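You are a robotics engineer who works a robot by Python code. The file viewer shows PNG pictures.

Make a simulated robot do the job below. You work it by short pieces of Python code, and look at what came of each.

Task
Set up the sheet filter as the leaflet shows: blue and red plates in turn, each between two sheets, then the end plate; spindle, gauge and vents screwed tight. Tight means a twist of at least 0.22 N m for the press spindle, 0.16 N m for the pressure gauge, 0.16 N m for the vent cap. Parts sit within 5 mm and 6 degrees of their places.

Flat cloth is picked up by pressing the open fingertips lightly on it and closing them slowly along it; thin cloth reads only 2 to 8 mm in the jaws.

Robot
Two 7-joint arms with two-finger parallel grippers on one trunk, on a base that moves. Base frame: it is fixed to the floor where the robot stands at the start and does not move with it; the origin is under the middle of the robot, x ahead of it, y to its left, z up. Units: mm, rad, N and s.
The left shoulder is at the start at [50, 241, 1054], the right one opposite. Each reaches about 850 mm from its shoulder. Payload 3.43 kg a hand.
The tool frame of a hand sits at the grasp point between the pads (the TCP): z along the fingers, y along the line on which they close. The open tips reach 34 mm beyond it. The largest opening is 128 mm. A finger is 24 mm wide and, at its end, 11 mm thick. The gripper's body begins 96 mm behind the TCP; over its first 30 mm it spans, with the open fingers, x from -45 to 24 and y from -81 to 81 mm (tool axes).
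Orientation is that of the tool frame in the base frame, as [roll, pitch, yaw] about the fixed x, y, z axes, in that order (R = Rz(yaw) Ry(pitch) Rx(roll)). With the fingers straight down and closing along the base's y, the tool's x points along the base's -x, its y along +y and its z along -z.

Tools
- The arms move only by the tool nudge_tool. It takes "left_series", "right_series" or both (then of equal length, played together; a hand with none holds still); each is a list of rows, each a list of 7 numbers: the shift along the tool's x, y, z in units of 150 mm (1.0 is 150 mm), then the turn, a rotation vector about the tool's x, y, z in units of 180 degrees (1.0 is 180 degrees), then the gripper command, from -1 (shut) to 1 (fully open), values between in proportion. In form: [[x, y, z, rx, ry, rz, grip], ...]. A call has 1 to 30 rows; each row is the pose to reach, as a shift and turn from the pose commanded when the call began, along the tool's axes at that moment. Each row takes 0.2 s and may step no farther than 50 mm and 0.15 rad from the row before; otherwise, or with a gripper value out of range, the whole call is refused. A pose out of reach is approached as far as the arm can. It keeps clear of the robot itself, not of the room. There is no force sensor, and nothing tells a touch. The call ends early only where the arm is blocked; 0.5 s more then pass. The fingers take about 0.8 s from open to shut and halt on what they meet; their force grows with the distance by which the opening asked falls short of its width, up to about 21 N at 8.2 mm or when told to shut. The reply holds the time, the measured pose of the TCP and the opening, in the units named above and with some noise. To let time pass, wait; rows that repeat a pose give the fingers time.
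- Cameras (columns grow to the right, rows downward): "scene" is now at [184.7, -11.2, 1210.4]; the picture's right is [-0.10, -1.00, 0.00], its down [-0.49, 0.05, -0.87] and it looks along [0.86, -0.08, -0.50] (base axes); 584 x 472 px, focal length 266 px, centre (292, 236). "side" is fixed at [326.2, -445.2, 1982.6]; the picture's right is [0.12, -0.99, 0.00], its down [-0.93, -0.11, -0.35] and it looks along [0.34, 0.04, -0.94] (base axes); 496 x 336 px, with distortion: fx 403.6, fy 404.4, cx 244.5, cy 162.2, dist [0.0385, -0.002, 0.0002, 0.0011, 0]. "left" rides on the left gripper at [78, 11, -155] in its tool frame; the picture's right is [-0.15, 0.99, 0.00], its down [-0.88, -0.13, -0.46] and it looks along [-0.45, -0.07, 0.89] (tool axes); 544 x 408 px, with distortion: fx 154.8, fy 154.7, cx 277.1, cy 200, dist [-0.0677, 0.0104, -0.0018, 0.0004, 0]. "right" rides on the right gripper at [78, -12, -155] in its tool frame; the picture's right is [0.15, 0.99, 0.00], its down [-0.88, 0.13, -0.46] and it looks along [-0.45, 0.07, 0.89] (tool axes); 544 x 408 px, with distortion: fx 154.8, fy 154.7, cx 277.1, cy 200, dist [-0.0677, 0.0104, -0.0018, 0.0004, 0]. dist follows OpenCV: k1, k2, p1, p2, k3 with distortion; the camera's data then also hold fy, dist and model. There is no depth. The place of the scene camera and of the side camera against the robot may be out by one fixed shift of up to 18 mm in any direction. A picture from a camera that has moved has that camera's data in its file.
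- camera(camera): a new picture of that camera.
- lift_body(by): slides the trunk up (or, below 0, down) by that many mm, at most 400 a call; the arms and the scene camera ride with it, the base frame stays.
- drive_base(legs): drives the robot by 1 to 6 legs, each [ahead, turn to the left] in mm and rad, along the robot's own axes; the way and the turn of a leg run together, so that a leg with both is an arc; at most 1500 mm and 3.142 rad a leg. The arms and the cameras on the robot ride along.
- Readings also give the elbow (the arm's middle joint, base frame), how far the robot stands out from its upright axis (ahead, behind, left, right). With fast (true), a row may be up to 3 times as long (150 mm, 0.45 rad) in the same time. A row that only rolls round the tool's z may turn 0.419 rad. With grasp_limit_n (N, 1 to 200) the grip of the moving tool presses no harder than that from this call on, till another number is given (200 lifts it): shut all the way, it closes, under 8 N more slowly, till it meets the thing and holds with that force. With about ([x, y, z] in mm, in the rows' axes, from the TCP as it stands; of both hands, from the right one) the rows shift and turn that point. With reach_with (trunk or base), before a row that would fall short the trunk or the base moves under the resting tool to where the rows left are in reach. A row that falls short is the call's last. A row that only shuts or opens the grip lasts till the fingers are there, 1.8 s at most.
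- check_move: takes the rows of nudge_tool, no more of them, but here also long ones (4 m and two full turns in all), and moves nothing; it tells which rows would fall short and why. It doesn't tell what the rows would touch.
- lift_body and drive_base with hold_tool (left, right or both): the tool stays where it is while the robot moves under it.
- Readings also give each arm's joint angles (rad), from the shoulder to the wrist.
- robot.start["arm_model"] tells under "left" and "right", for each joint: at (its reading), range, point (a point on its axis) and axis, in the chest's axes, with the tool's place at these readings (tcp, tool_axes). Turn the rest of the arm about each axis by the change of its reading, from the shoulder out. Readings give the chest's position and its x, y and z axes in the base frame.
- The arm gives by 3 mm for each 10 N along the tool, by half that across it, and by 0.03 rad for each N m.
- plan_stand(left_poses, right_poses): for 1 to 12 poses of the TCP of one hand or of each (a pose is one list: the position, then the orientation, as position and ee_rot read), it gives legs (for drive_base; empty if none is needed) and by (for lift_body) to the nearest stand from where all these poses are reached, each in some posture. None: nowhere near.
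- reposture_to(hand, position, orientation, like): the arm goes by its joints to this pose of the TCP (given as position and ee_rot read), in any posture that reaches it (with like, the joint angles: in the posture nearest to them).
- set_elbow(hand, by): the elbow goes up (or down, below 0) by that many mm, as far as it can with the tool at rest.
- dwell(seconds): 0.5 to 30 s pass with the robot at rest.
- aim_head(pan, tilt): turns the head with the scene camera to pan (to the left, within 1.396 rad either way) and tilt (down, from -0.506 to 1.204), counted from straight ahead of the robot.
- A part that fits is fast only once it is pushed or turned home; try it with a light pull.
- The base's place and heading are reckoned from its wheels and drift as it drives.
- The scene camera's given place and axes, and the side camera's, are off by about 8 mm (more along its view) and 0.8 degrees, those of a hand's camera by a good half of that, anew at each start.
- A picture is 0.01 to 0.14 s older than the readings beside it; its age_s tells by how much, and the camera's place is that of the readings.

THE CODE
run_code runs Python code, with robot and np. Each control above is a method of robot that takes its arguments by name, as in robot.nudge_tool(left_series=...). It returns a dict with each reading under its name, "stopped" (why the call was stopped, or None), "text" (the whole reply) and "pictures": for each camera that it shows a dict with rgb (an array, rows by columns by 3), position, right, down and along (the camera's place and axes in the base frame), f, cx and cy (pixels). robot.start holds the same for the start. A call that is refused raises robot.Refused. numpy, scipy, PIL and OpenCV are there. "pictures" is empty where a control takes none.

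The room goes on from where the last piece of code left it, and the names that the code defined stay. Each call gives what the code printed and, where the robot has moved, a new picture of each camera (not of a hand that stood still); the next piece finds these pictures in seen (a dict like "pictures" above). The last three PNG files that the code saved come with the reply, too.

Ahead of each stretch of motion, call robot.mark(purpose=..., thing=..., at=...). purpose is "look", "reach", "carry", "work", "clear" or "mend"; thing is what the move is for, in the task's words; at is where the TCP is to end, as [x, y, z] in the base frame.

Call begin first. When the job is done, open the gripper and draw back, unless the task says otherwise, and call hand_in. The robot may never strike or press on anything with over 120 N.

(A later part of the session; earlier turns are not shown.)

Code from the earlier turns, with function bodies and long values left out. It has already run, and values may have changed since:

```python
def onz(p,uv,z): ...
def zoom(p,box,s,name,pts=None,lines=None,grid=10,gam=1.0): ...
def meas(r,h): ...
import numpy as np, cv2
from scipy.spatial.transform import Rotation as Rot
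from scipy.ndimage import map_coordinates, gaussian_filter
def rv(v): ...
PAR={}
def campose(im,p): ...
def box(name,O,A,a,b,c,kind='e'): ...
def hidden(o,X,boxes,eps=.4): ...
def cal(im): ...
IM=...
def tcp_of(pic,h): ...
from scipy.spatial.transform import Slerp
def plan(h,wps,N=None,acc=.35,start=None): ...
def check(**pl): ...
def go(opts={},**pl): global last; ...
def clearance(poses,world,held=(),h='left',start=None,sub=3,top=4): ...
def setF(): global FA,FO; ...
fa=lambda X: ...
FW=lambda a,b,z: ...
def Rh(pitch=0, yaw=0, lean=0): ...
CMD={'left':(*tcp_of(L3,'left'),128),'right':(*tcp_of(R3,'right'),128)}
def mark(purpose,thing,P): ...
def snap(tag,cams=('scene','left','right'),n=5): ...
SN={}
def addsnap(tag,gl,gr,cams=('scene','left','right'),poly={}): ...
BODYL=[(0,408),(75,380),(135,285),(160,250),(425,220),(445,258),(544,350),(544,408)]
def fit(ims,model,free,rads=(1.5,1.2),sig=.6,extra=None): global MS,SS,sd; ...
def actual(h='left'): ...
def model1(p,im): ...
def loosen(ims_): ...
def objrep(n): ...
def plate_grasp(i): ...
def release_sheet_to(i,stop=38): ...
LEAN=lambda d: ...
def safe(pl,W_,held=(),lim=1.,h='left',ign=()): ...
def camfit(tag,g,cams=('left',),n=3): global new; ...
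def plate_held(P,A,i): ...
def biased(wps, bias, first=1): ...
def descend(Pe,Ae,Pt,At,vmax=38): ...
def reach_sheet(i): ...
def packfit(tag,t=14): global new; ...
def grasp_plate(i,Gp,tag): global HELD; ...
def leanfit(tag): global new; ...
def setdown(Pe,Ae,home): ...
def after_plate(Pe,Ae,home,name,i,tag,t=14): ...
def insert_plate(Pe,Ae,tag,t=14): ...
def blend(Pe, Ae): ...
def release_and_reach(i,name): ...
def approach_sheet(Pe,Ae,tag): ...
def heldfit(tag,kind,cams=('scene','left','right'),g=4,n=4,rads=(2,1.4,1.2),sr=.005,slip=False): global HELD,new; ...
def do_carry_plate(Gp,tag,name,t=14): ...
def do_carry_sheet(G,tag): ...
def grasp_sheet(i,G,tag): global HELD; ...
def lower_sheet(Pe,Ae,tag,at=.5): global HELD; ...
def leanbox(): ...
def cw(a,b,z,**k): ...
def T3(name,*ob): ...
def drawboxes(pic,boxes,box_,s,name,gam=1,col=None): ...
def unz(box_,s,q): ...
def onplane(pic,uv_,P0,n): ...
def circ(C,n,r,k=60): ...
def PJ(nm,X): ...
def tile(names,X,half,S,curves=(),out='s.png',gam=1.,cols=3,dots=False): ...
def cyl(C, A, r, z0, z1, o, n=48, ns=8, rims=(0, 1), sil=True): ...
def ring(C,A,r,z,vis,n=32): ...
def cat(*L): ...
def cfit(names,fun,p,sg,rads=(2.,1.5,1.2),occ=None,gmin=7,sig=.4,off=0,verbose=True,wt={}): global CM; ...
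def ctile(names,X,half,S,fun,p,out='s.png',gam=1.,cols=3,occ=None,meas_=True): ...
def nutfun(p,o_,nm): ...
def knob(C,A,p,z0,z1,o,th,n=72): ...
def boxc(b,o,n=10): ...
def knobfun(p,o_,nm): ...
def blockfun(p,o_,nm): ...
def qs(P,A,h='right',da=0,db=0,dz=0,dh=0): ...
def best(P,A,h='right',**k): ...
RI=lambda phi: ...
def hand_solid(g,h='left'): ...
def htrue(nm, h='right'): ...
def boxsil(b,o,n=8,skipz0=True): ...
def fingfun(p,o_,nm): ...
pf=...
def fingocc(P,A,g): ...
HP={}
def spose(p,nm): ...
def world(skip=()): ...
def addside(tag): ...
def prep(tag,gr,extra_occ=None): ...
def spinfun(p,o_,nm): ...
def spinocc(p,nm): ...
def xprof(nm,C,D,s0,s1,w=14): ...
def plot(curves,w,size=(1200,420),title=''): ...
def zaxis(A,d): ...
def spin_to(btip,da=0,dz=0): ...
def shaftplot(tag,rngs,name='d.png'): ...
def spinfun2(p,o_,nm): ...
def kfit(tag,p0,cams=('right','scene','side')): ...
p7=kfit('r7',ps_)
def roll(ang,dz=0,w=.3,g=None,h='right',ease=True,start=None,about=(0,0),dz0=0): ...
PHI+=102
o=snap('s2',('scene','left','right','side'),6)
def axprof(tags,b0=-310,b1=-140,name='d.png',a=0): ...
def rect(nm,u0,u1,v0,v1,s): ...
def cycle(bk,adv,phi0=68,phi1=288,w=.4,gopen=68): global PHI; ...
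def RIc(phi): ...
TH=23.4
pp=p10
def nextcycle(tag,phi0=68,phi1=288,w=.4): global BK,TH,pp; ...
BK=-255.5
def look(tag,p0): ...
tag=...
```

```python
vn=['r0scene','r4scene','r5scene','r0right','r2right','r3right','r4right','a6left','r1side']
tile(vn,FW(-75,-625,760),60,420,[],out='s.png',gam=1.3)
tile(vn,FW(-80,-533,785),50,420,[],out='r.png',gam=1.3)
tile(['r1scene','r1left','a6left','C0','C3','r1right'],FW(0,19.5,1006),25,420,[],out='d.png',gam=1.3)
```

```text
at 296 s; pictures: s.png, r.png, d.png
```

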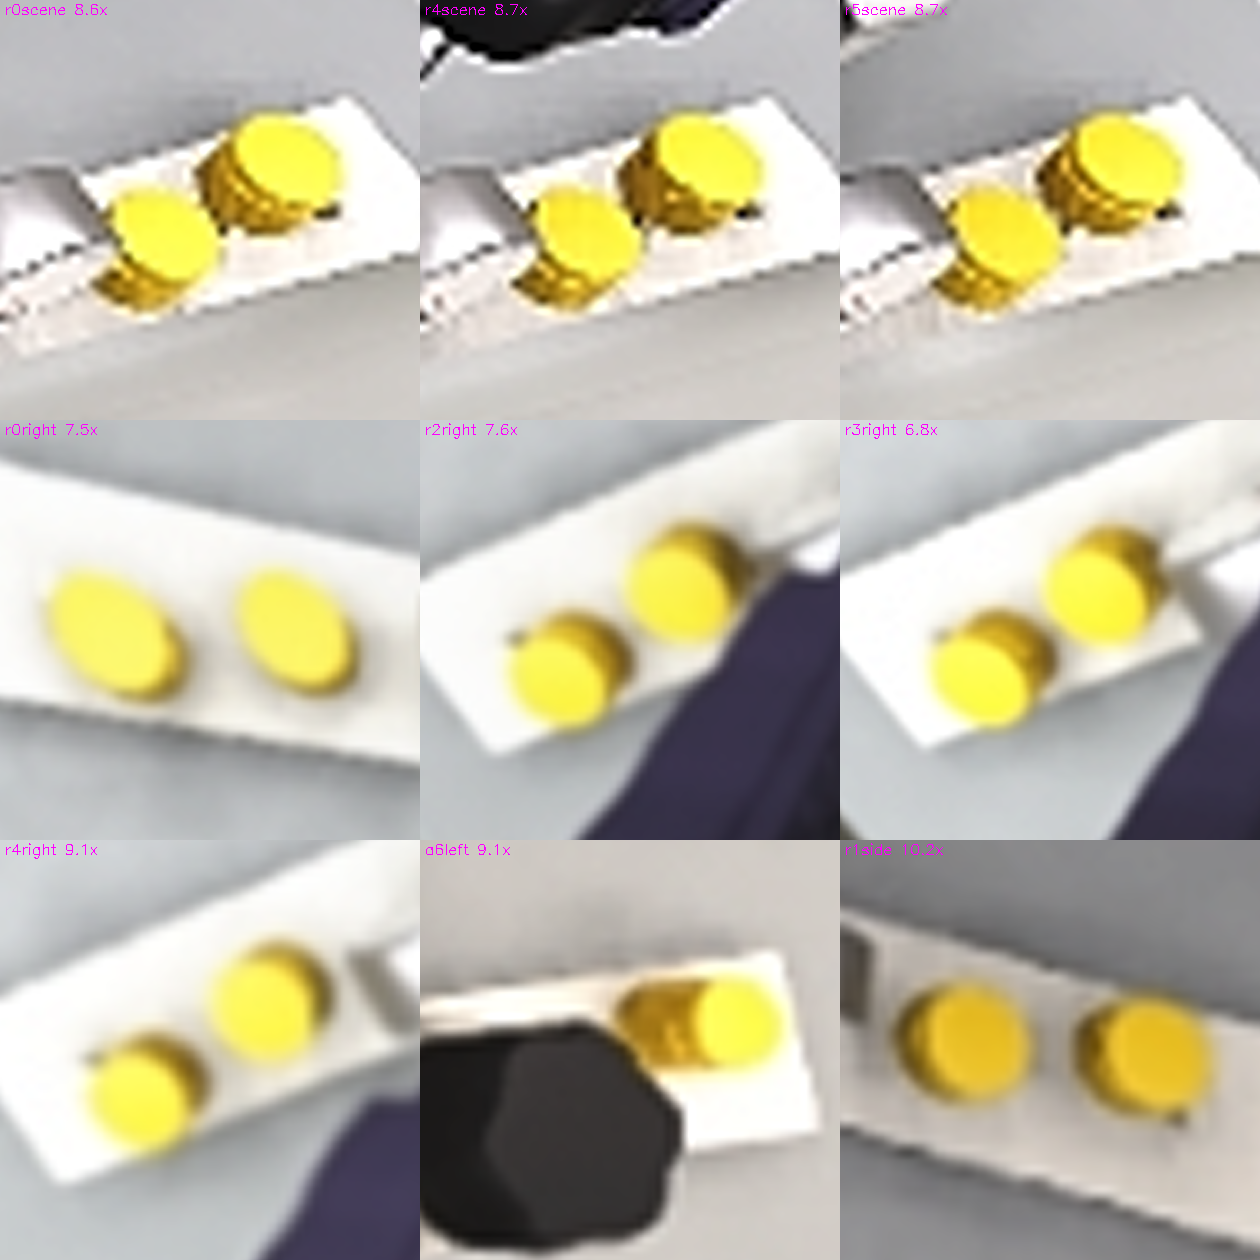

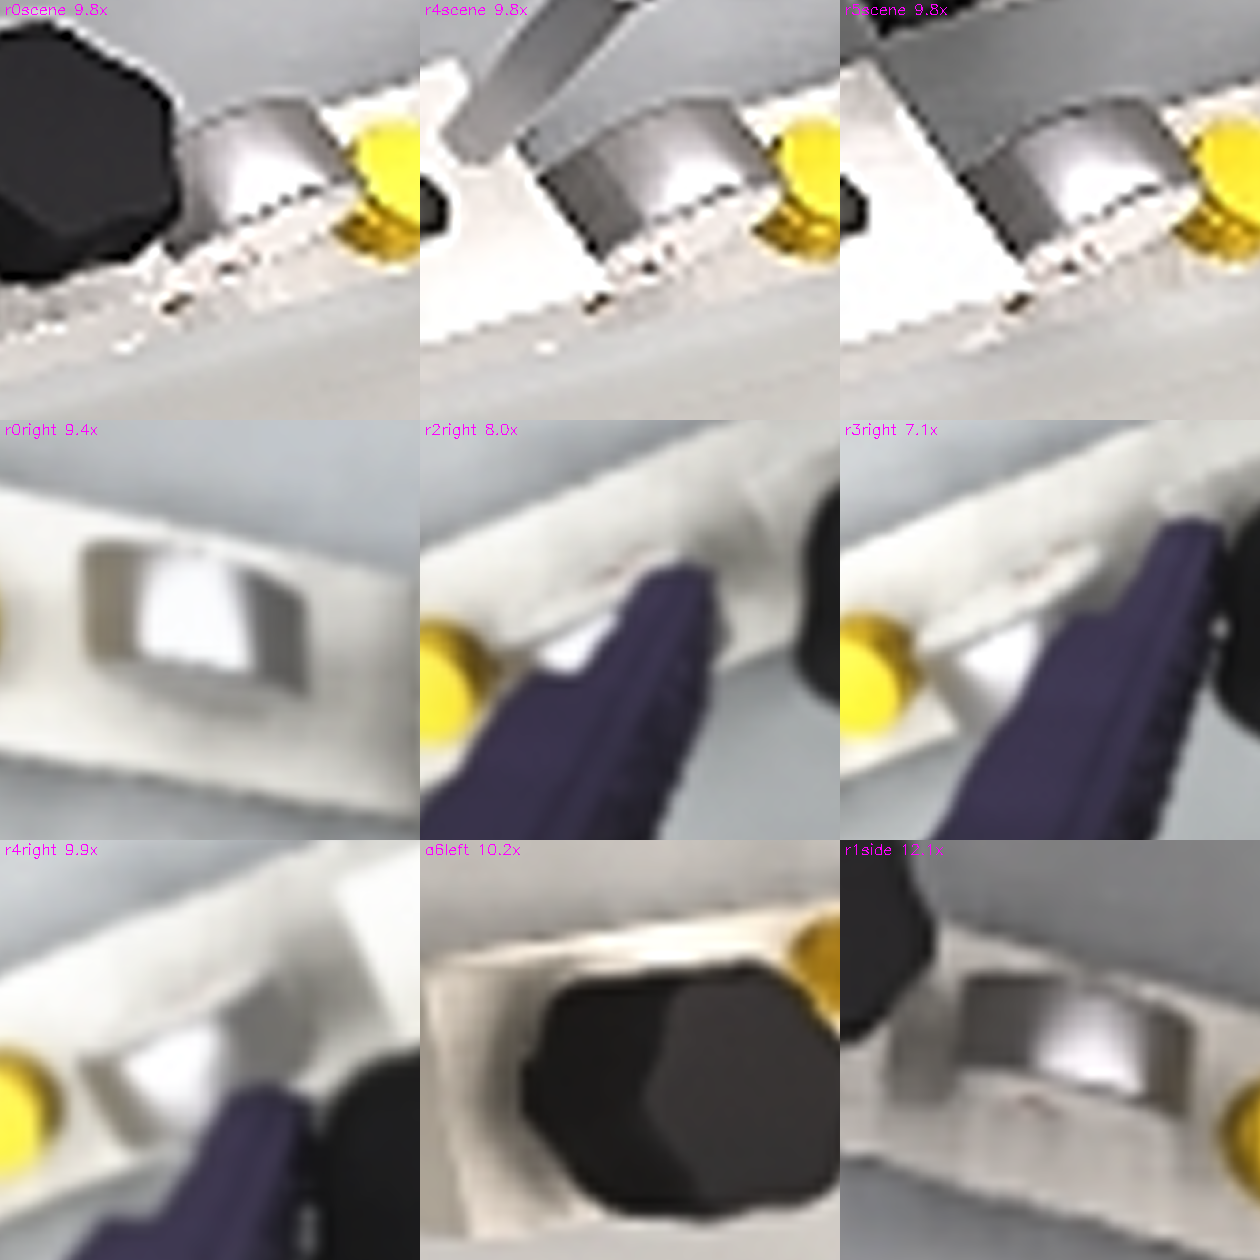

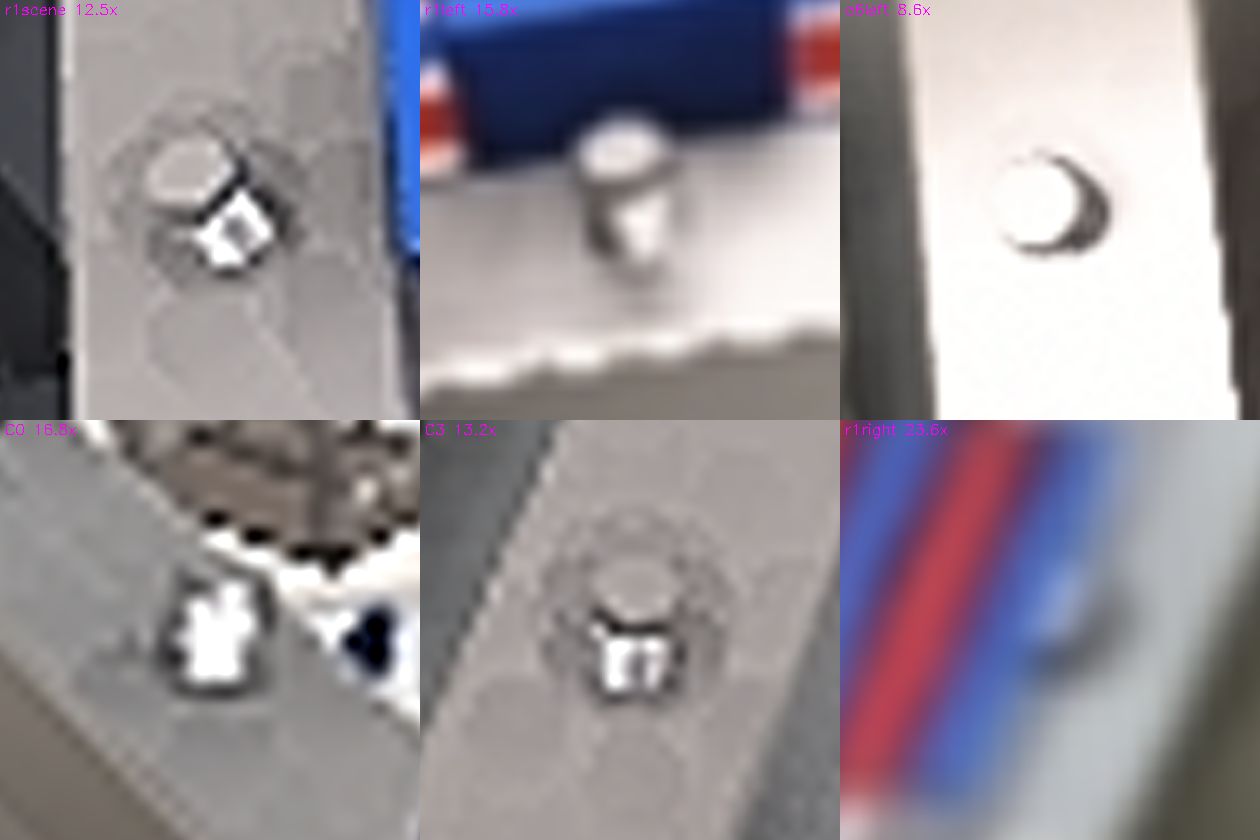

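```python
def capfun(p,o_,nm):
    return cyl(FW(p['a'],p['b'],p['z']),FA@rv([p['rx'],p['ry'],0]),p['R'],-p['H'],0,o_,n=36,ns=5)
vc=['r0scene','r4scene','r0right','r2right','r3right','r4right','a6left','r1side','k3left']
def capocc(which):
    def f_(p,nm):
        B=[box('k',FO,FA,(-108,-52),(-480,-422),(743,868),kind='o')] if nm not in('r4scene','r4right') else []
        B+=[box('g',FO,FA,(-93,-69),(-560,-506),(765,812),kind='o')]
        if which==2: B+=[box('c',FO,FA,(-93,-66),(-615,-587),(750,769),kind='o')]
        if nm[:2] in('r2','r3','r4') and 'right' in nm:
            P,A=htrue(nm);B+=fingocc(P,A,70 if nm[:2]=='r2' else 55)
        return B
    return f_
sgc=dict(a=3,b=3,z=3,rx=.1,ry=.1,R=2,H=4)
pc1=cfit(vc,capfun,dict(a=-79.5,b=-601,z=768,rx=0,ry=0,R=15,H=18),sgc,occ=capocc(1),off=.3)
ctile(vc,FW(-80,-601,760),35,400,capfun,pc1,occ=capocc(1),gam=1.3)
pc2=cfit(vc,capfun,dict(a=-69.4,b=-649,z=769,rx=0,ry=0,R=15,H=18),sgc,occ=capocc(2),off=.3)
ctile(vc,FW(-70,-649,760),35,400,capfun,pc2,occ=capocc(2),gam=1.3,out='r.png')
STUD={}
sn=['r1scene','r1left','a6left','C3','c5left','a4left','b5left','C0']
for k,a_ in(('near',-85),('mid',0),('far',85)):
    p=cfit(sn,capfun,dict(a=a_,b=19.5,z=1012,rx=0,ry=0,R=6,H=12),dict(a=3,b=3,z=3,R=1,H=2),off=.15,rads=(1.5,1.2,1.))
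    STUD[k]=p
ctile(sn,FW(85,19.5,1006),20,300,capfun,p,gam=1.3,out='d.png',cols=4)
```

```text
n 358 med 0.15 a=-80.087±0.38 b=-601.391±0.69 z=767.047±1.10 rx=0.044±0.03 ry=-0.015±0.02 R=14.669±0.17 H=17.708±0.81 {'r0scene': (np.float64(0.0), np.float64(-0.1)), 'r4scene': (np.float64(0.2), np.float64(-0.1)), 'r0right': (np.float64(0.3), np.float64(0.5)), 'r2right': (np.float64(-0.1), np.float64(-0.2)), 'r3right': (np.float64(-0.1), np.float64(-0.2)), 'r4right': (np.float64(-0.1), np.float64(-0.2)), 'a6left': (np.float64(0.0), np.float64(0.0)), 'r1side': (np.float64(0.2), np.float64(0.0)), 'k3left': (np.float64(0.1), np.float64(-0.0))}
n 537 med 0.12 a=-70.014±0.31 b=-649.480±0.62 z=768.465±0.70 rx=0.026±0.02 ry=-0.010±0.02 R=14.466±0.13 H=18.240±0.51 {'r0scene': (np.float64(-0.0), np.float64(0.1)), 'r4scene': (np.float64(0.0), np.float64(0.0)), 'r0right': (np.float64(0.1), np.float64(0.7)), 'r2right': (np.float64(-0.1), np.float64(-0.2)), 'r3right': (np.float64(-0.0), np.float64(-0.3)), 'r4right': (np.float64(-0.0), np.float64(-0.3)), 'a6left': (np.float64(0.2), np.float64(-0.0)), 'r1side': (np.float64(0.2), np.float64(-0.1)), 'k3left': (np.float64(0.2), np.float64(-0.0))}
n 262 med 0.21 a=-84.853±0.18 b=19.000±0.18 z=1011.636±0.27 R=5.756±0.11 H=9.586±0.47 {'r1scene': (np.float64(0.0), np.float64(0.0)), 'r1left': (np.float64(-0.0), np.float64(-0.0)), 'a6left': (np.float64(-0.0), np.float64(-0.0)), 'C3': (np.float64(-0.0), np.float64(0.0)), 'c5left': (np.float64(-0.0), np.float64(-0.0)), 'a4left': (np.float64(-0.0), np.float64(-0.0)), 'b5left': (np.float64(0.0), np.float64(0.0)), 'C0': (np.float64(-0.0), np.float64(0.0))}
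n 428 med 0.24 a=0.141±0.14 b=19.087±0.15 z=1013.596±0.25 R=5.042±0.09 H=12.165±0.33 {'r1scene': (np.float64(-0.0), np.float64(0.0)), 'r1left': (np.float64(-0.0), np.float64(-0.1)), 'a6left': (np.float64(0.1), np.float64(-0.0)), 'C3': (np.float64(-0.1), np.float64(-0.0)), 'c5left': (np.float64(0.0), np.float64(-0.0)), 'a4left': (np.float64(0.0), np.float64(0.0)), 'b5left': (np.float64(0.0), np.float64(-0.0)), 'C0': (np.float64(-0.1), np.float64(-0.0))}
n 407 med 0.35 a=84.601±0.28 b=19.818±0.16 z=1012.670±0.32 R=5.270±0.11 H=10.404±0.35 {'r1scene': (np.float64(0.1), np.float64(0.0)), 'r1left': (np.float64(-0.0), np.float64(0.0)), 'a6left': (np.float64(0.0), np.float64(0.0)), 'C3': (np.float64(0.0), np.float64(-0.0)), 'c5left': (np.float64(0.0), np.float64(0.0)), 'a4left': (np.float64(0.0), np.float64(-0.0)), 'b5left': (np.float64(0.0), np.float64(0.0)), 'C0': (np.float64(-0.0), np.float64(-0.1))}
at 296 s; pictures: s.png, r.png, d.png
```

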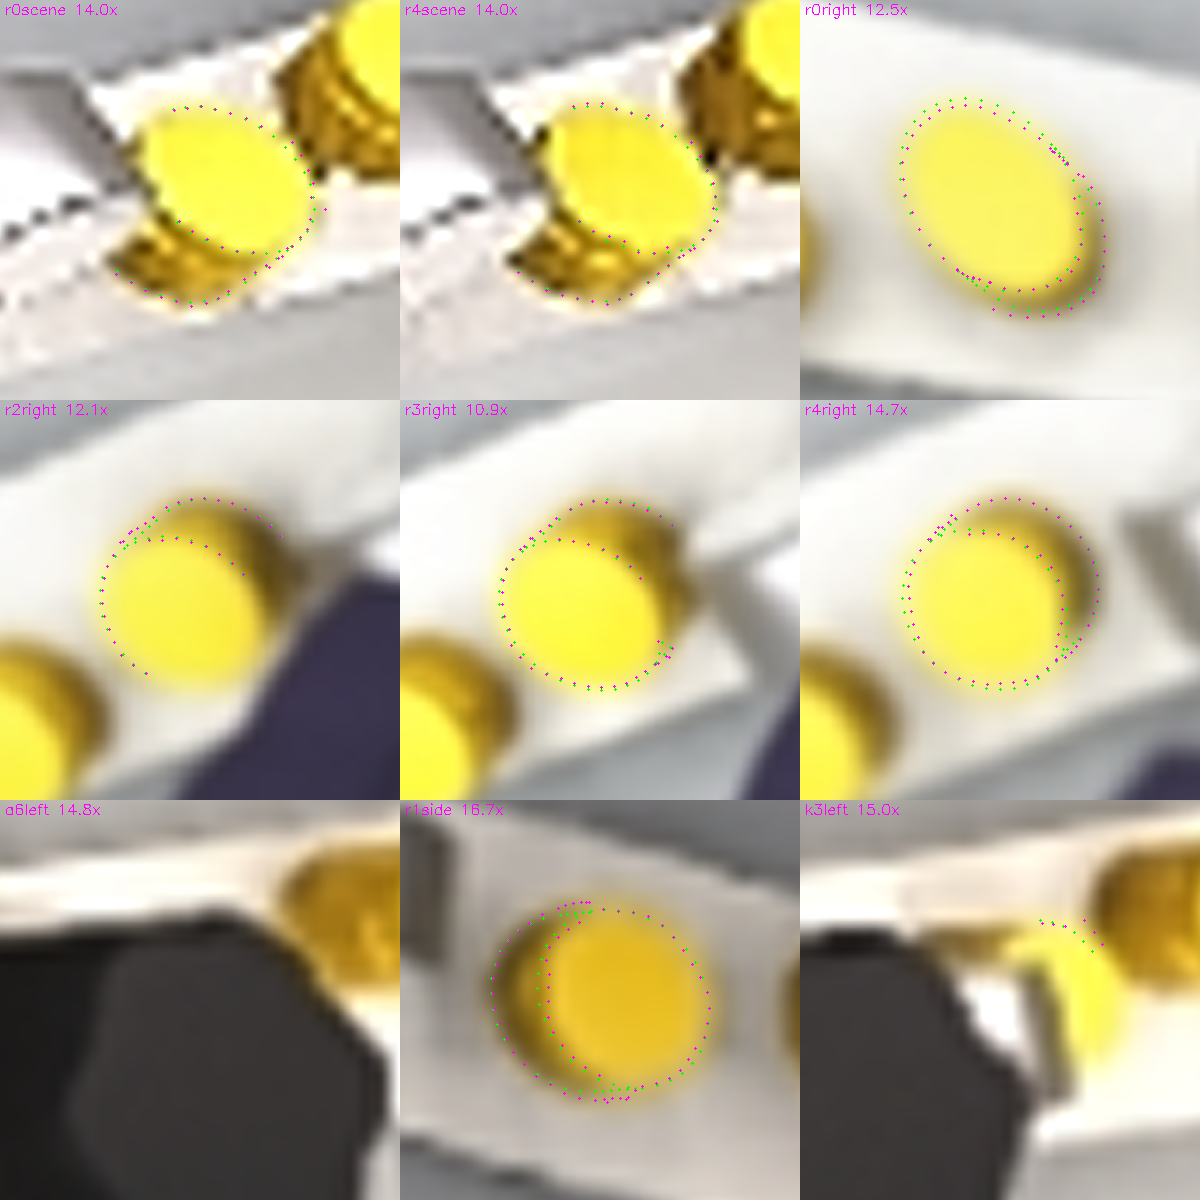

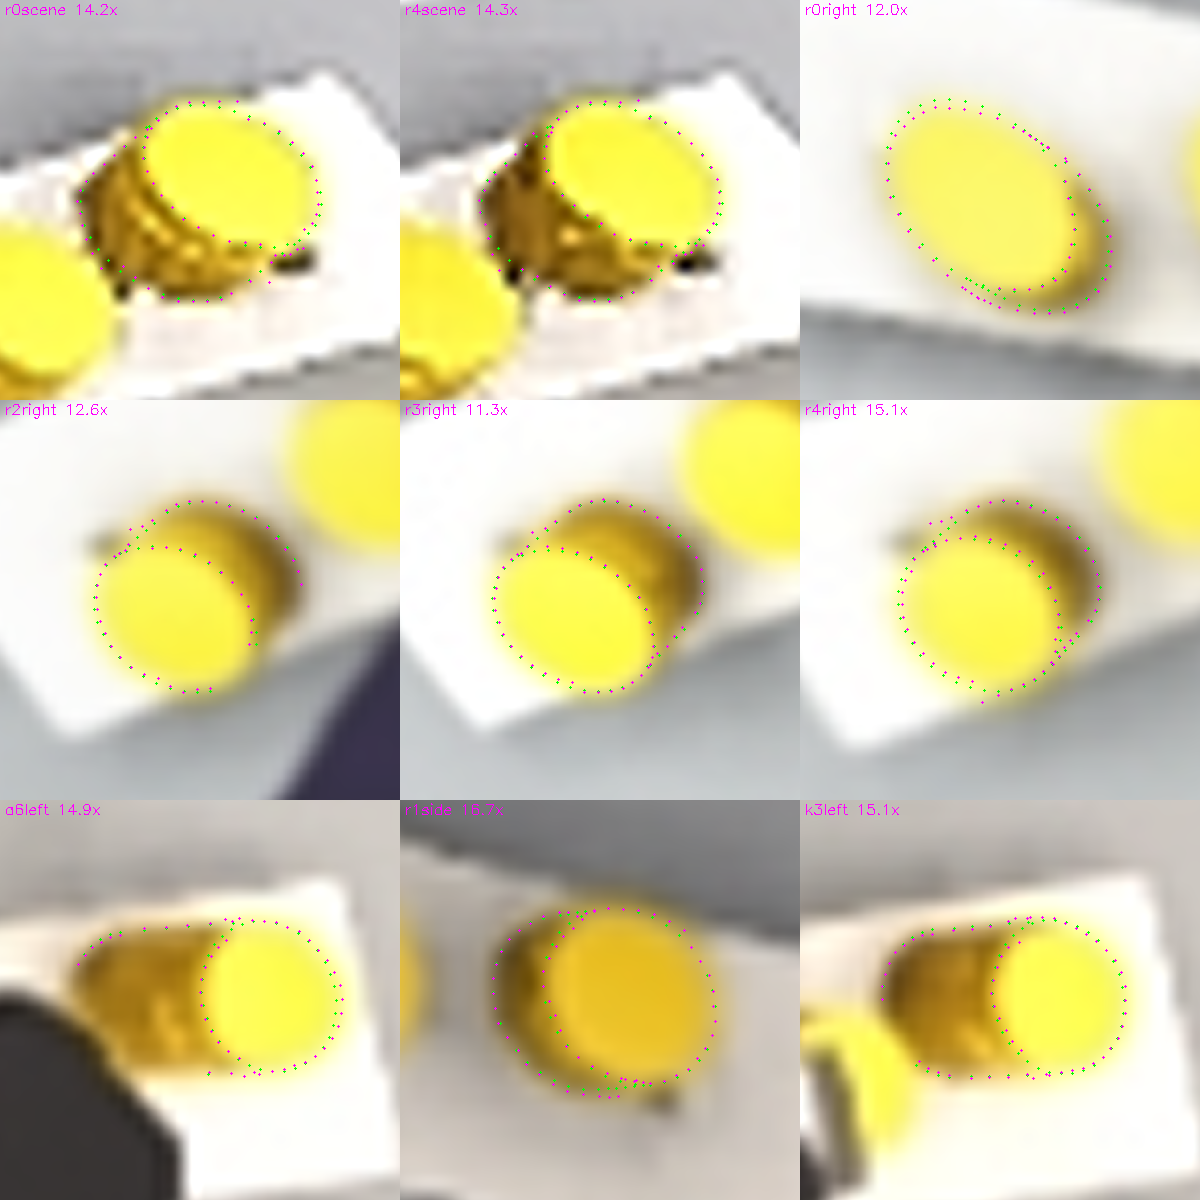

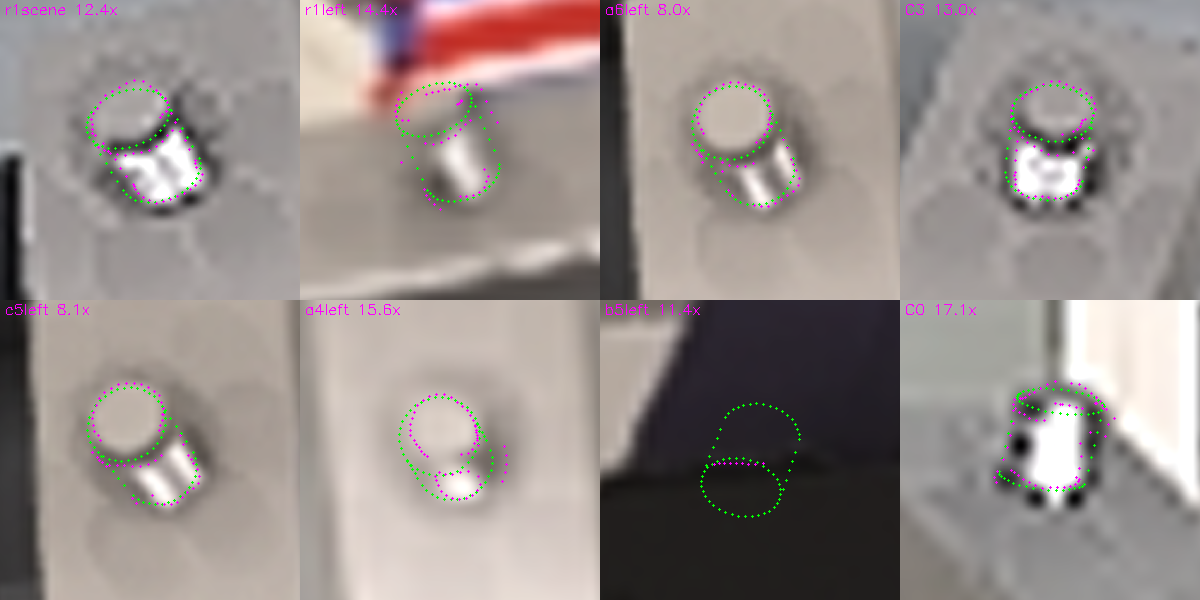

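```python
def untile(nm,X,half,S,uv_):
    im=IM[nm];R,o_=campose(im,PAR);q=PJ(nm,X)[0];h=half*im['K'][0,0]/((X-o_)@R.T)[2];s=S/(2*h);return q+(np.array(uv_)-S/2)/s
Xc=FW(-70,-649,760)
sp=T3('spout2',*[(cal(IM[nm]),untile(nm,Xc,35,400,q)) for nm,q in[('r0scene',(300,262)),('r2right',(102,146)),('r4right',(102,142)),('r1side',(265,302))]])
print(sp-[pc2['a'],pc2['b'],pc2['z']])
for z in(755,760): print(fa(onz(cal(IM['r0scene']),untile('r0scene',FW(-80,-601,760),35,400,(320,178)),z))-[pc1['a'],pc1['b'],0])
def ease(n):
    wt=np.ones(n);wt[0]=wt[-1]=.5;return np.cumsum(wt)/wt.sum()
P0,A0,_=CMD['right'];YC1=-np.pi/2;AC1=Rh(0,YC1,0);PC1=FW(pc1['a'],pc1['b'],786.5)
tr=plan('right',[dict(P=P0+FA@[0,-42,0],A=A0,r=8,v=22),dict(P=FW(4,-372,965),r=40,v=14),dict(P=FW(-70,-570,925),r=60,v=24),dict(P=PC1+[0,0,85],r=30,v=24),dict(P=PC1+[0,0,27],A=A0,v=26)],start=(P0,A0,68))
print(len(tr))
n=len(tr);k0,k1=2,11;k2=n-2
As=[A0]*k0+[A0@rv([0,0,-np.radians(198)*x]) for x in ease(k1-k0)]
sl=Slerp([0,1],Rot.from_matrix([As[-1],AC1]));As+=[sl(min(x,1)).as_matrix() for x in ease(k2-k1)]+[AC1]*(n-k2)
plC=[(P0,A0,68)]+[(t[0],A,68 if i<k1 else 46) for i,(t,A) in enumerate(zip(tr,As))]
print([round(Rot.from_matrix(a[1].T@b[1]).magnitude(),3) for a,b in zip(plC[:-1],plC[1:])])
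_w4=world
def world(skip=()): return [b for b in _w4(skip)+[box('knob',FO,FA,(-28,28),(-274,-251),(862,918))] if b['name'] not in skip]
print(clearance(plC,world(),h='right',top=8,start=(P0,A0,68)))
for P,A,g in plC[::2]: print(fa(P).round(),best(P,A)[:62])
print(check(right=plC))
```

```text
spout2 [ -83.86 -663.91  753.34] [ 0.2  0.   0.3  0.1  0.   0.4 -0.1  0.4]
[-13.84 -14.43 -15.13]
[ -0.76 -26.92 755.  ]
[ -2.34 -22.32 760.  ]
23
[0.0, 0.0, 0.216, 0.432, 0.432, 0.432, 0.432, 0.432, 0.432, 0.432, 0.216, 0.088, 0.175, 0.175, 0.175, 0.175, 0.175, 0.175, 0.175, 0.175, 0.088, 0.0, 0.0]
[(('tip', 'knob'), 0.3, 0), (('finger', 'knob'), 8.4, 0), (('tip', 'cross'), 10.4, 0), (('cam', 'block'), 11.4, 1), (('tip', 'cap1'), 12.1, 23), (('tip', 'nut'), 14.6, 0), (('wrist2', 'block'), 18.9, 0), (('tip', 'cap2'), 21.8, 23)]
[   0. -280.  890.] m 0.60 sw 112 q [ 0.82  1.   -1.59  1.17  0.01  1.4   1.12] ..
[   0. -309.  890.] m 0.51 sw 112 q [ 0.79  1.   -1.53  1.08 -0.02  1.5   1.14] ..
[   1. -333.  907.] m 0.46 sw 112 q [ 0.8   1.04 -1.51  1.07 -0.03  1.55  0.52] ..
[   2. -348.  930.] m 0.43 sw 112 q [ 0.84  1.1  -1.51  1.1  -0.02  1.57 -0.31] ..
[   2. -367.  950.] m 0.39 sw 112 q [ 0.87  1.14 -1.51  1.11 -0.02  1.61 -1.14] ..
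[  -7. -402.  959.] m 0.29 sw 116 q [ 0.92  1.17 -1.59  1.03  0.01  1.72 -2.02] ..
[ -24. -446.  950.] m 0.21 sw 124 q [ 1.04  1.2  -1.79  0.93  0.02  1.8  -2.3 ] ..
[ -40. -490.  941.] m 0.40 sw 124 q [ 1.47  1.36 -2.15  1.09 -0.22  1.6  -2.26] ..
[ -57. -534.  931.] m 0.52 sw 108 q [ 1.05  1.53 -1.45  1.28 -0.72  1.48 -2.03] ..
[ -71. -575.  911.] m 0.52 sw 92 q [-0.63  1.41  0.47  1.48 -1.25  1.48 -1.8 ] ...
[ -79. -598.  871.] m 0.54 sw 88 q [-0.61  1.32  0.45  1.69 -1.71  1.42 -1.58] ...
[ -80. -601.  822.] m 0.67 sw 92 q [-0.48  1.31  0.18  1.68 -1.85  1.3  -1.51] #..
every row is in reach
at 296 s; pictures: scene, side
```

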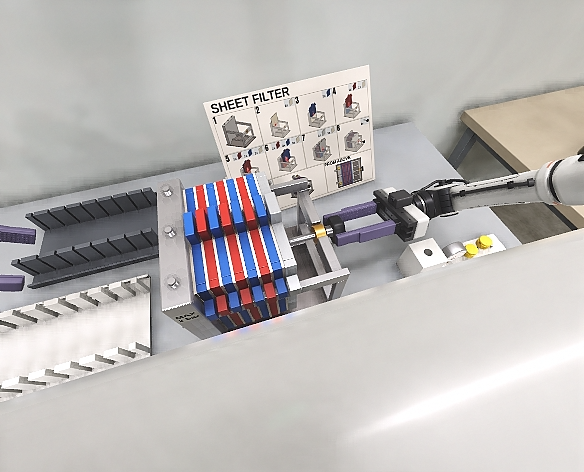

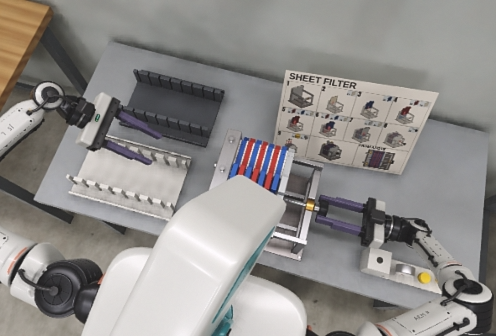

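```python
P0,A0,_=CMD['right'];Pb=P0+FA@[1,-40,1]
pl1=[(P0,A0,68)]+plan('right',[dict(P=Pb,A=A0,v=24)],start=(P0,A0,68))
tr=plan('right',[dict(P=FW(5,-372,970),r=40,v=12),dict(P=FW(-70,-570,925),r=60,v=22),dict(P=PC1+[0,0,85],r=30,v=22),dict(P=PC1+[0,0,27],A=A0,v=24)],start=(Pb,A0,68),N=24)
n=24;k1=10;k2=22
As=[A0@rv([0,0,-np.radians(198)*x]) for x in ease(k1)]
sl=Slerp([0,1],Rot.from_matrix([As[-1],AC1]));As+=[sl(min(x,1)).as_matrix() for x in ease(k2-k1)]+[AC1]*(n-k2)
plC=[(t[0],A,68 if i<k1 else 46) for i,(t,A) in enumerate(zip(tr,As))]
print([round(Rot.from_matrix(a[1].T@b[1]).magnitude(),3) for a,b in zip(plC[:-1],plC[1:])])
c=clearance(plC,world(),h='right',top=5,start=pl1[-1]);print(c);assert c[0][1]>7
t_=check(right=pl1+plC);print(t_);assert 'every row' in t_
mark('clear','press spindle',Pb);go(right=pl1)
mark('reach','vent cap',PC1);go(right=plC)
o=snap('u1',('scene','left','right','side'),5)
zoom(o['right'],(190,100,370,260),5,'r.png',grid=0,gam=1)
zoom(o['scene'],(420,190,530,280),9,'s.png',grid=0,gam=1)
zoom(o['scene'],(270,190,370,270),9,'d.png',grid=0,gam=.8)
```

```text
[0.384, 0.384, 0.384, 0.384, 0.384, 0.384, 0.384, 0.384, 0.192, 0.072, 0.143, 0.143, 0.143, 0.143, 0.143, 0.143, 0.143, 0.143, 0.143, 0.143, 0.072, 0.0, 0.0]
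[(('tip', 'cap1'), 12.1, 23), (('tip', 'knob'), 13.2, 0), (('cam', 'block'), 18.6, 0), (('tip', 'cap2'), 21.8, 23), (('body', 'block'), 26.5, 2)]
every row is in reach
right t 297.9 at [   0.93 -320.65  891.6 ] err [-0.36 -1.05  0.58] rot [ 0.27 -4.44  2.87] open 68.3 q [ 1.08  0.95 -2.08  1.03  0.29  1.57  0.96] chest 1226.1
Traceback (most recent call last):
  File "code126", line 12, in <module>
    mark('reach','vent cap',PC1);go(right=plC)
                                 ~~^^^^^^^^^^^
Refused: row 1 steps farther than a row can; nothing moved
at 298 s; pictures: scene, right, side
```

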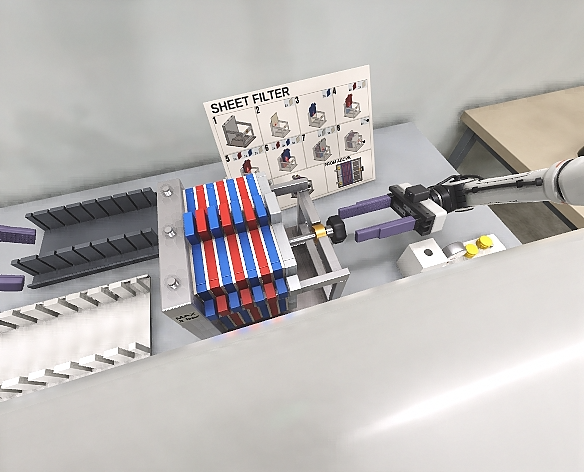

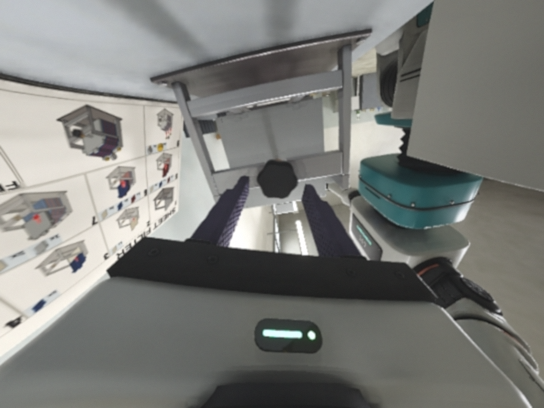

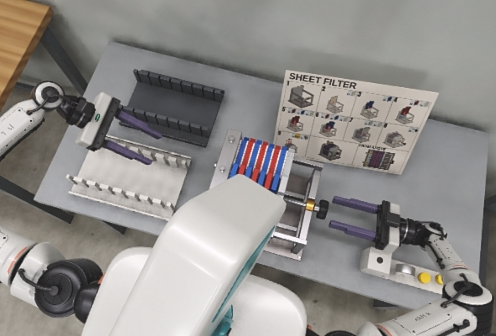

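```python
def Ryl(yawdeg,lean): return Rh(0,np.radians(yawdeg),lean)
wps=[dict(P=FW(5,-350,935),A=Ryl(-255,-1.45),r=20),dict(P=FW(-10,-410,965),A=Ryl(-205,-1.05),r=40),dict(P=FW(-50,-520,945),A=Ryl(-145,-.5),r=50,g=46),dict(P=PC1+[0,0,95],A=Ryl(-100,-.05),r=35),dict(P=PC1+[0,0,55],A=AC1),dict(P=PC1+[0,0,27],A=AC1)]
plC=plan('right',wps)
c=clearance(plC,world(),h='right',top=5);print(len(plC),c);assert c[0][1]>7
t_=check(right=plC[1::2]);print(t_);assert 'every row' in t_
mark('reach','vent cap',PC1);go(right=plC)
o=snap('u1',('scene','left','right','side'),5)
zoom(o['right'],(190,100,370,260),5,'r.png',grid=0,gam=1)
zoom(o['scene'],(420,190,530,280),9,'s.png',grid=0,gam=1)
zoom(o['scene'],(270,190,370,270),9,'d.png',grid=0,gam=.8)
```

```text
30 [(('tip', 'knob'), 12.0, 0), (('tip', 'cap1'), 12.1, 29), (('cam', 'block'), 13.3, 0), (('tip', 'cap2'), 21.8, 29), (('tip', 'strip'), 27.5, 29)]
every row is in reach
right t 304.4 at [ -79.28 -604.1   813.9 ] err [ 0.81 -2.71  0.4 ] rot [ 2.   -2.6  -2.97] open 46.3 q [ 1.31  1.57 -1.87  1.65 -1.62  1.01 -1.48] chest 1222.0
at 304 s; pictures: scene, right, side, r.png, s.png, d.png
```

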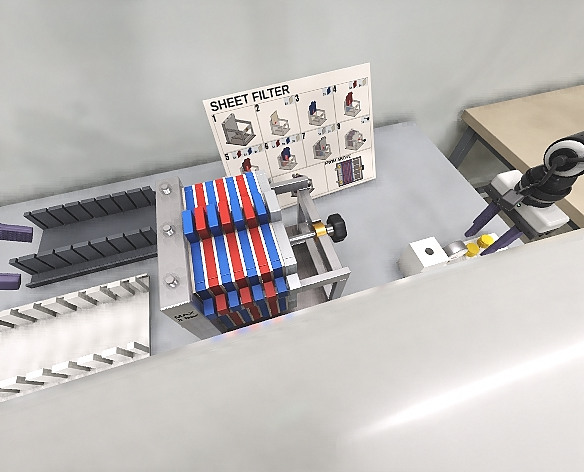

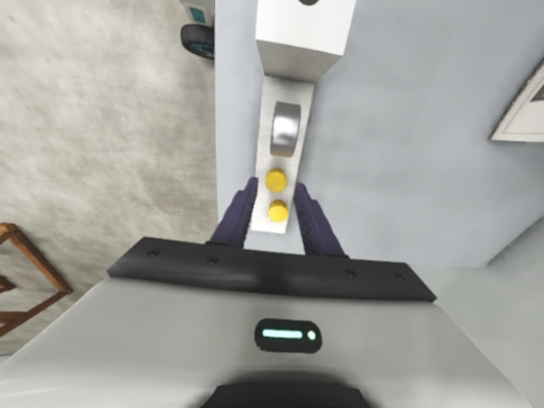

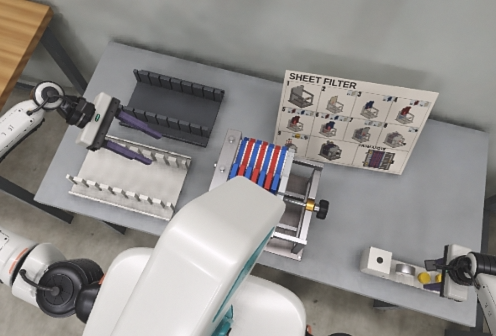

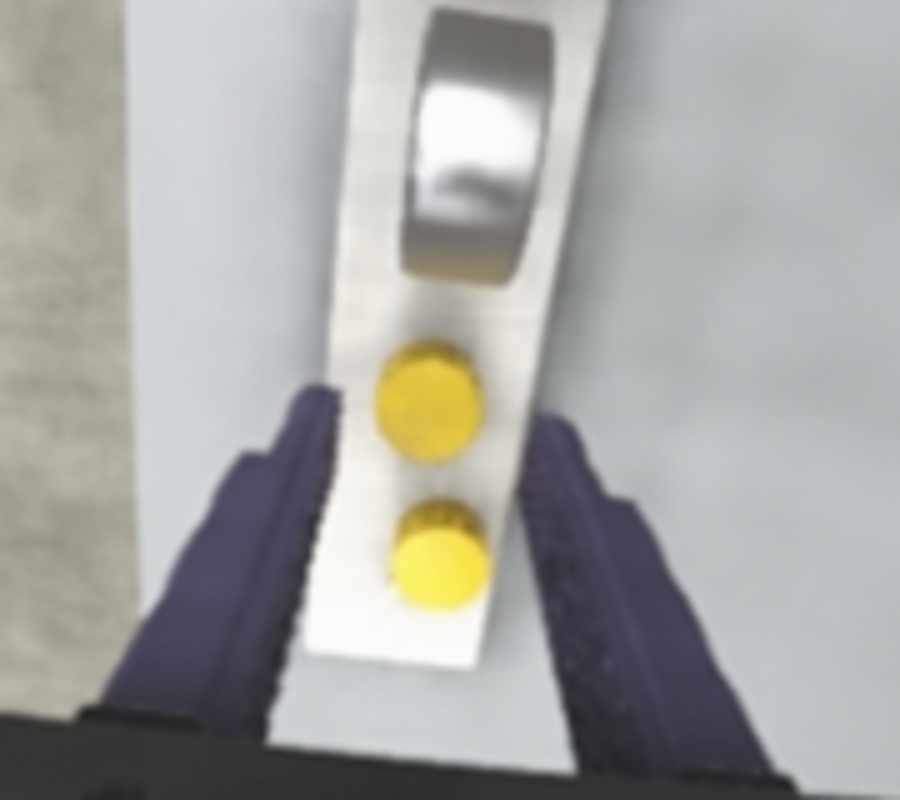

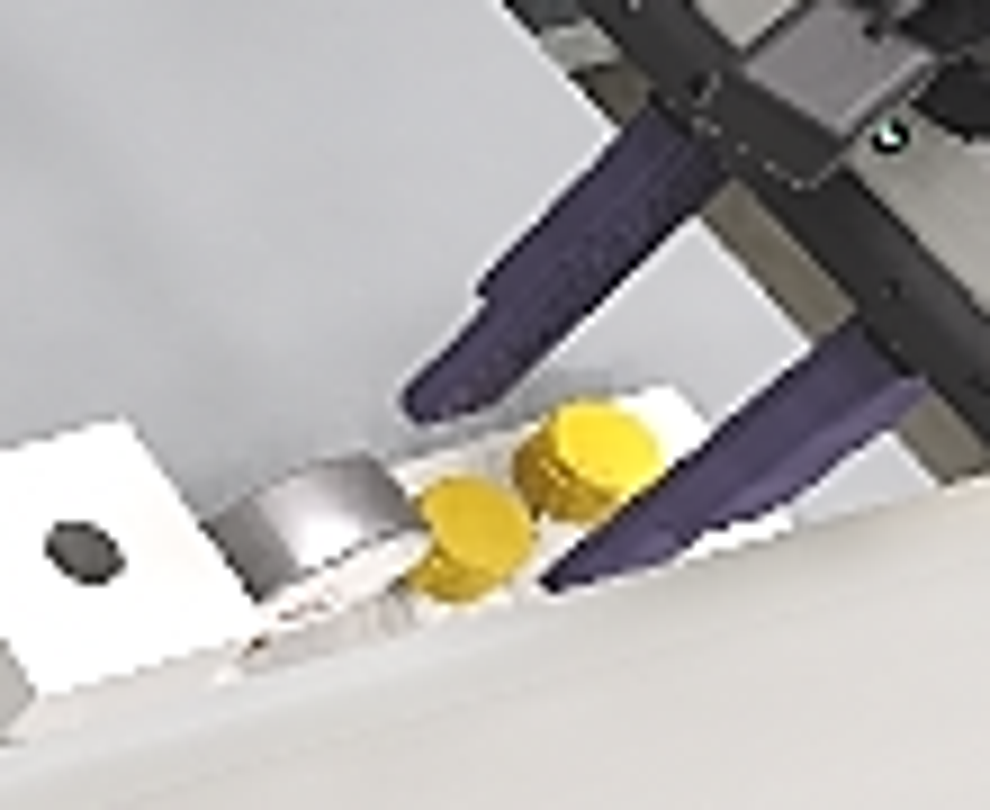

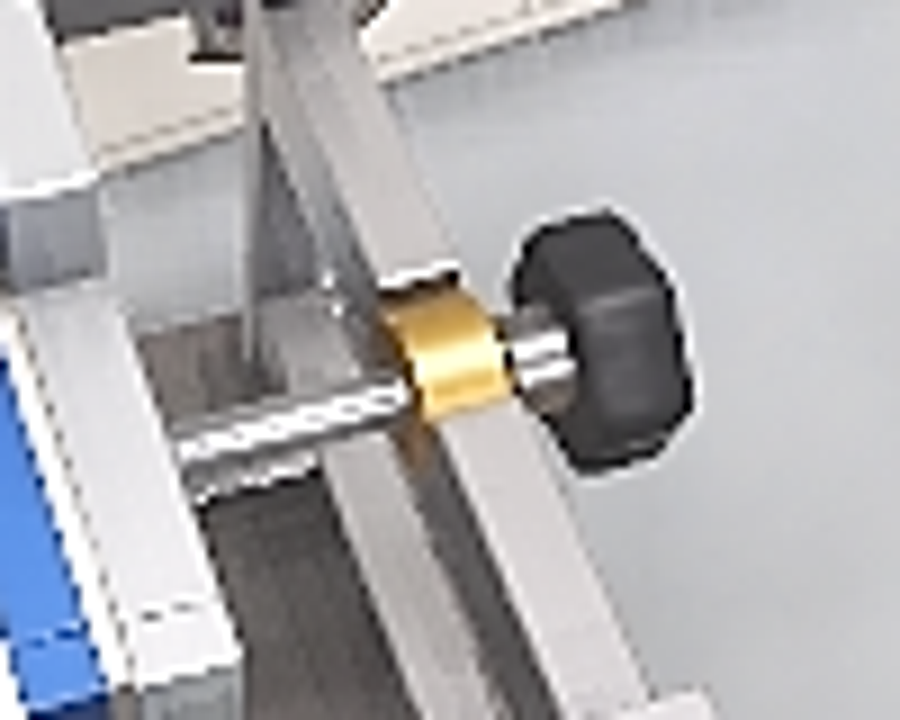

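```python
def prep2(tag,g,cams=('scene','left'),poly=None):
    ims=addsnap(tag,62,g,poly={'left':[BODYL]})
    for im in ims:
        for q in (poly or {}).get(im['cam'],[]): cv2.fillPoly(im['mask'],[np.array(q,np.int32)],1)
    use=[im for im in ims if im['cam'] in cams];fit(use,model1,loosen(use),rads=(1.5,1.2));HP[tag]=htrue(tag+'right')
    if 'side' in SN[tag]['pics']: addside(tag)
    P,A=HP[tag];print('hand',fa(P),'vs cmd',(P-SN[tag]['cmd']['right'][0])@FA,Rot.from_matrix(A@SN[tag]['cmd']['right'][1].T).as_rotvec()@FA*1e3)
prep2('u1',46)
Pt,At=HP['u1']
pf3=cfit(['u1right','u1scene'],fingfun,{**{k:pf[k] for k in 'x y z rx ry rz w t'.split()},'g':47.3},dict(x=2,y=2,z=2,g=1))
pf4=cfit(['u1right'],fingfun,{**{k:pf[k] for k in 'x y z rx ry rz w t'.split()},'g':47.3},dict(x=2,y=2,g=1))
ctile(['u1right','u1scene'],Pt+At[:,2]*30,50,600,fingfun,pf3,cols=2,gam=.8,out='r.png')
oc=fingocc(Pt,At,46)+[box('g',FO,FA,(-93,-69),(-560,-506),(765,812),kind='o')]
b0={k:pc1[k] for k in sgc};b0.update(rx=0,ry=0)
q1=cfit(['u1right'],capfun,b0,dict(a=3,b=3,R=.5),occ=oc)
q2=cfit(['u1right','u1scene','r0scene','r2right','r3right','r4right','r1side'],capfun,b0,dict(a=3,b=3,z=3,R=1,H=2),occ=lambda p,nm:oc if nm[:2]=='u1' else capocc(1)(p,nm),off=.2)
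ctile(['u1right','u1scene'],FW(-80,-601,765),40,600,capfun,q2,cols=2,occ=oc)
Pf=Pt+At@[pf['x'],pf['y'],0]
for q in(q1,q2): print((FW(q['a'],q['b'],q['z'])-Pf)@FA)
b2={k:pc2[k] for k in sgc};b2.update(rx=0,ry=0)
q3=cfit(['u1right','r0scene','r2right','r3right','r4right','r1side','a6left'],capfun,b2,dict(a=3,b=3,z=3,R=1,H=2),occ=lambda p,nm:oc if nm[:2]=='u1' else capocc(2)(p,nm),off=.2)
```

```text
n 448 med px 0.206
n 452 med px 0.207
hand [ -77.49 -604.27  813.8 ] vs cmd [ 2.59 -2.88  0.3 ] [ 3.34 -4.43 -4.31]
n 127 med 0.2 x=0.825±0.43 y=-0.677±0.16 z=-2.063±0.87 g=46.857±0.38 
n 64 med 0.15 x=0.781±0.28 y=-0.482±0.17 g=47.102±0.35 
n 61 med 0.18 a=-79.058±0.22 b=-600.048±0.29 R=14.749±0.17 
n 343 med 0.18 a=-79.931±0.28 b=-600.767±0.56 z=767.571±0.99 R=14.706±0.15 H=17.803±0.68 {'u1right': (np.float64(0.3), np.float64(-0.2)), 'u1scene': (np.float64(0.1), np.float64(-0.1)), 'r0scene': (np.float64(0.1), np.float64(-0.0)), 'r2right': (np.float64(-0.1), np.float64(-0.1)), 'r3right': (np.float64(-0.1), np.float64(-0.1)), 'r4right': (np.float64(-0.1), np.float64(-0.2)), 'r1side': (np.float64(0.1), np.float64(-0.0))}
[ -1.35   3.85 -46.75]
[ -2.22   3.13 -46.22]
n 412 med 0.17 a=-70.144±0.25 b=-648.842±0.59 z=768.856±0.71 R=14.335±0.12 H=18.577±0.52 {'u1right': (np.float64(0.3), np.float64(-0.2)), 'r0scene': (np.float64(0.0), np.float64(0.0)), 'r2right': (np.float64(-0.1), np.float64(-0.1)), 'r3right': (np.float64(-0.1), np.float64(-0.2)), 'r4right': (np.float64(-0.0), np.float64(-0.2)), 'r1side': (np.float64(0.2), np.float64(-0.1)), 'a6left': (np.float64(0.2), np.float64(-0.0))}
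at 304 s; pictures: r.png, s.png
```

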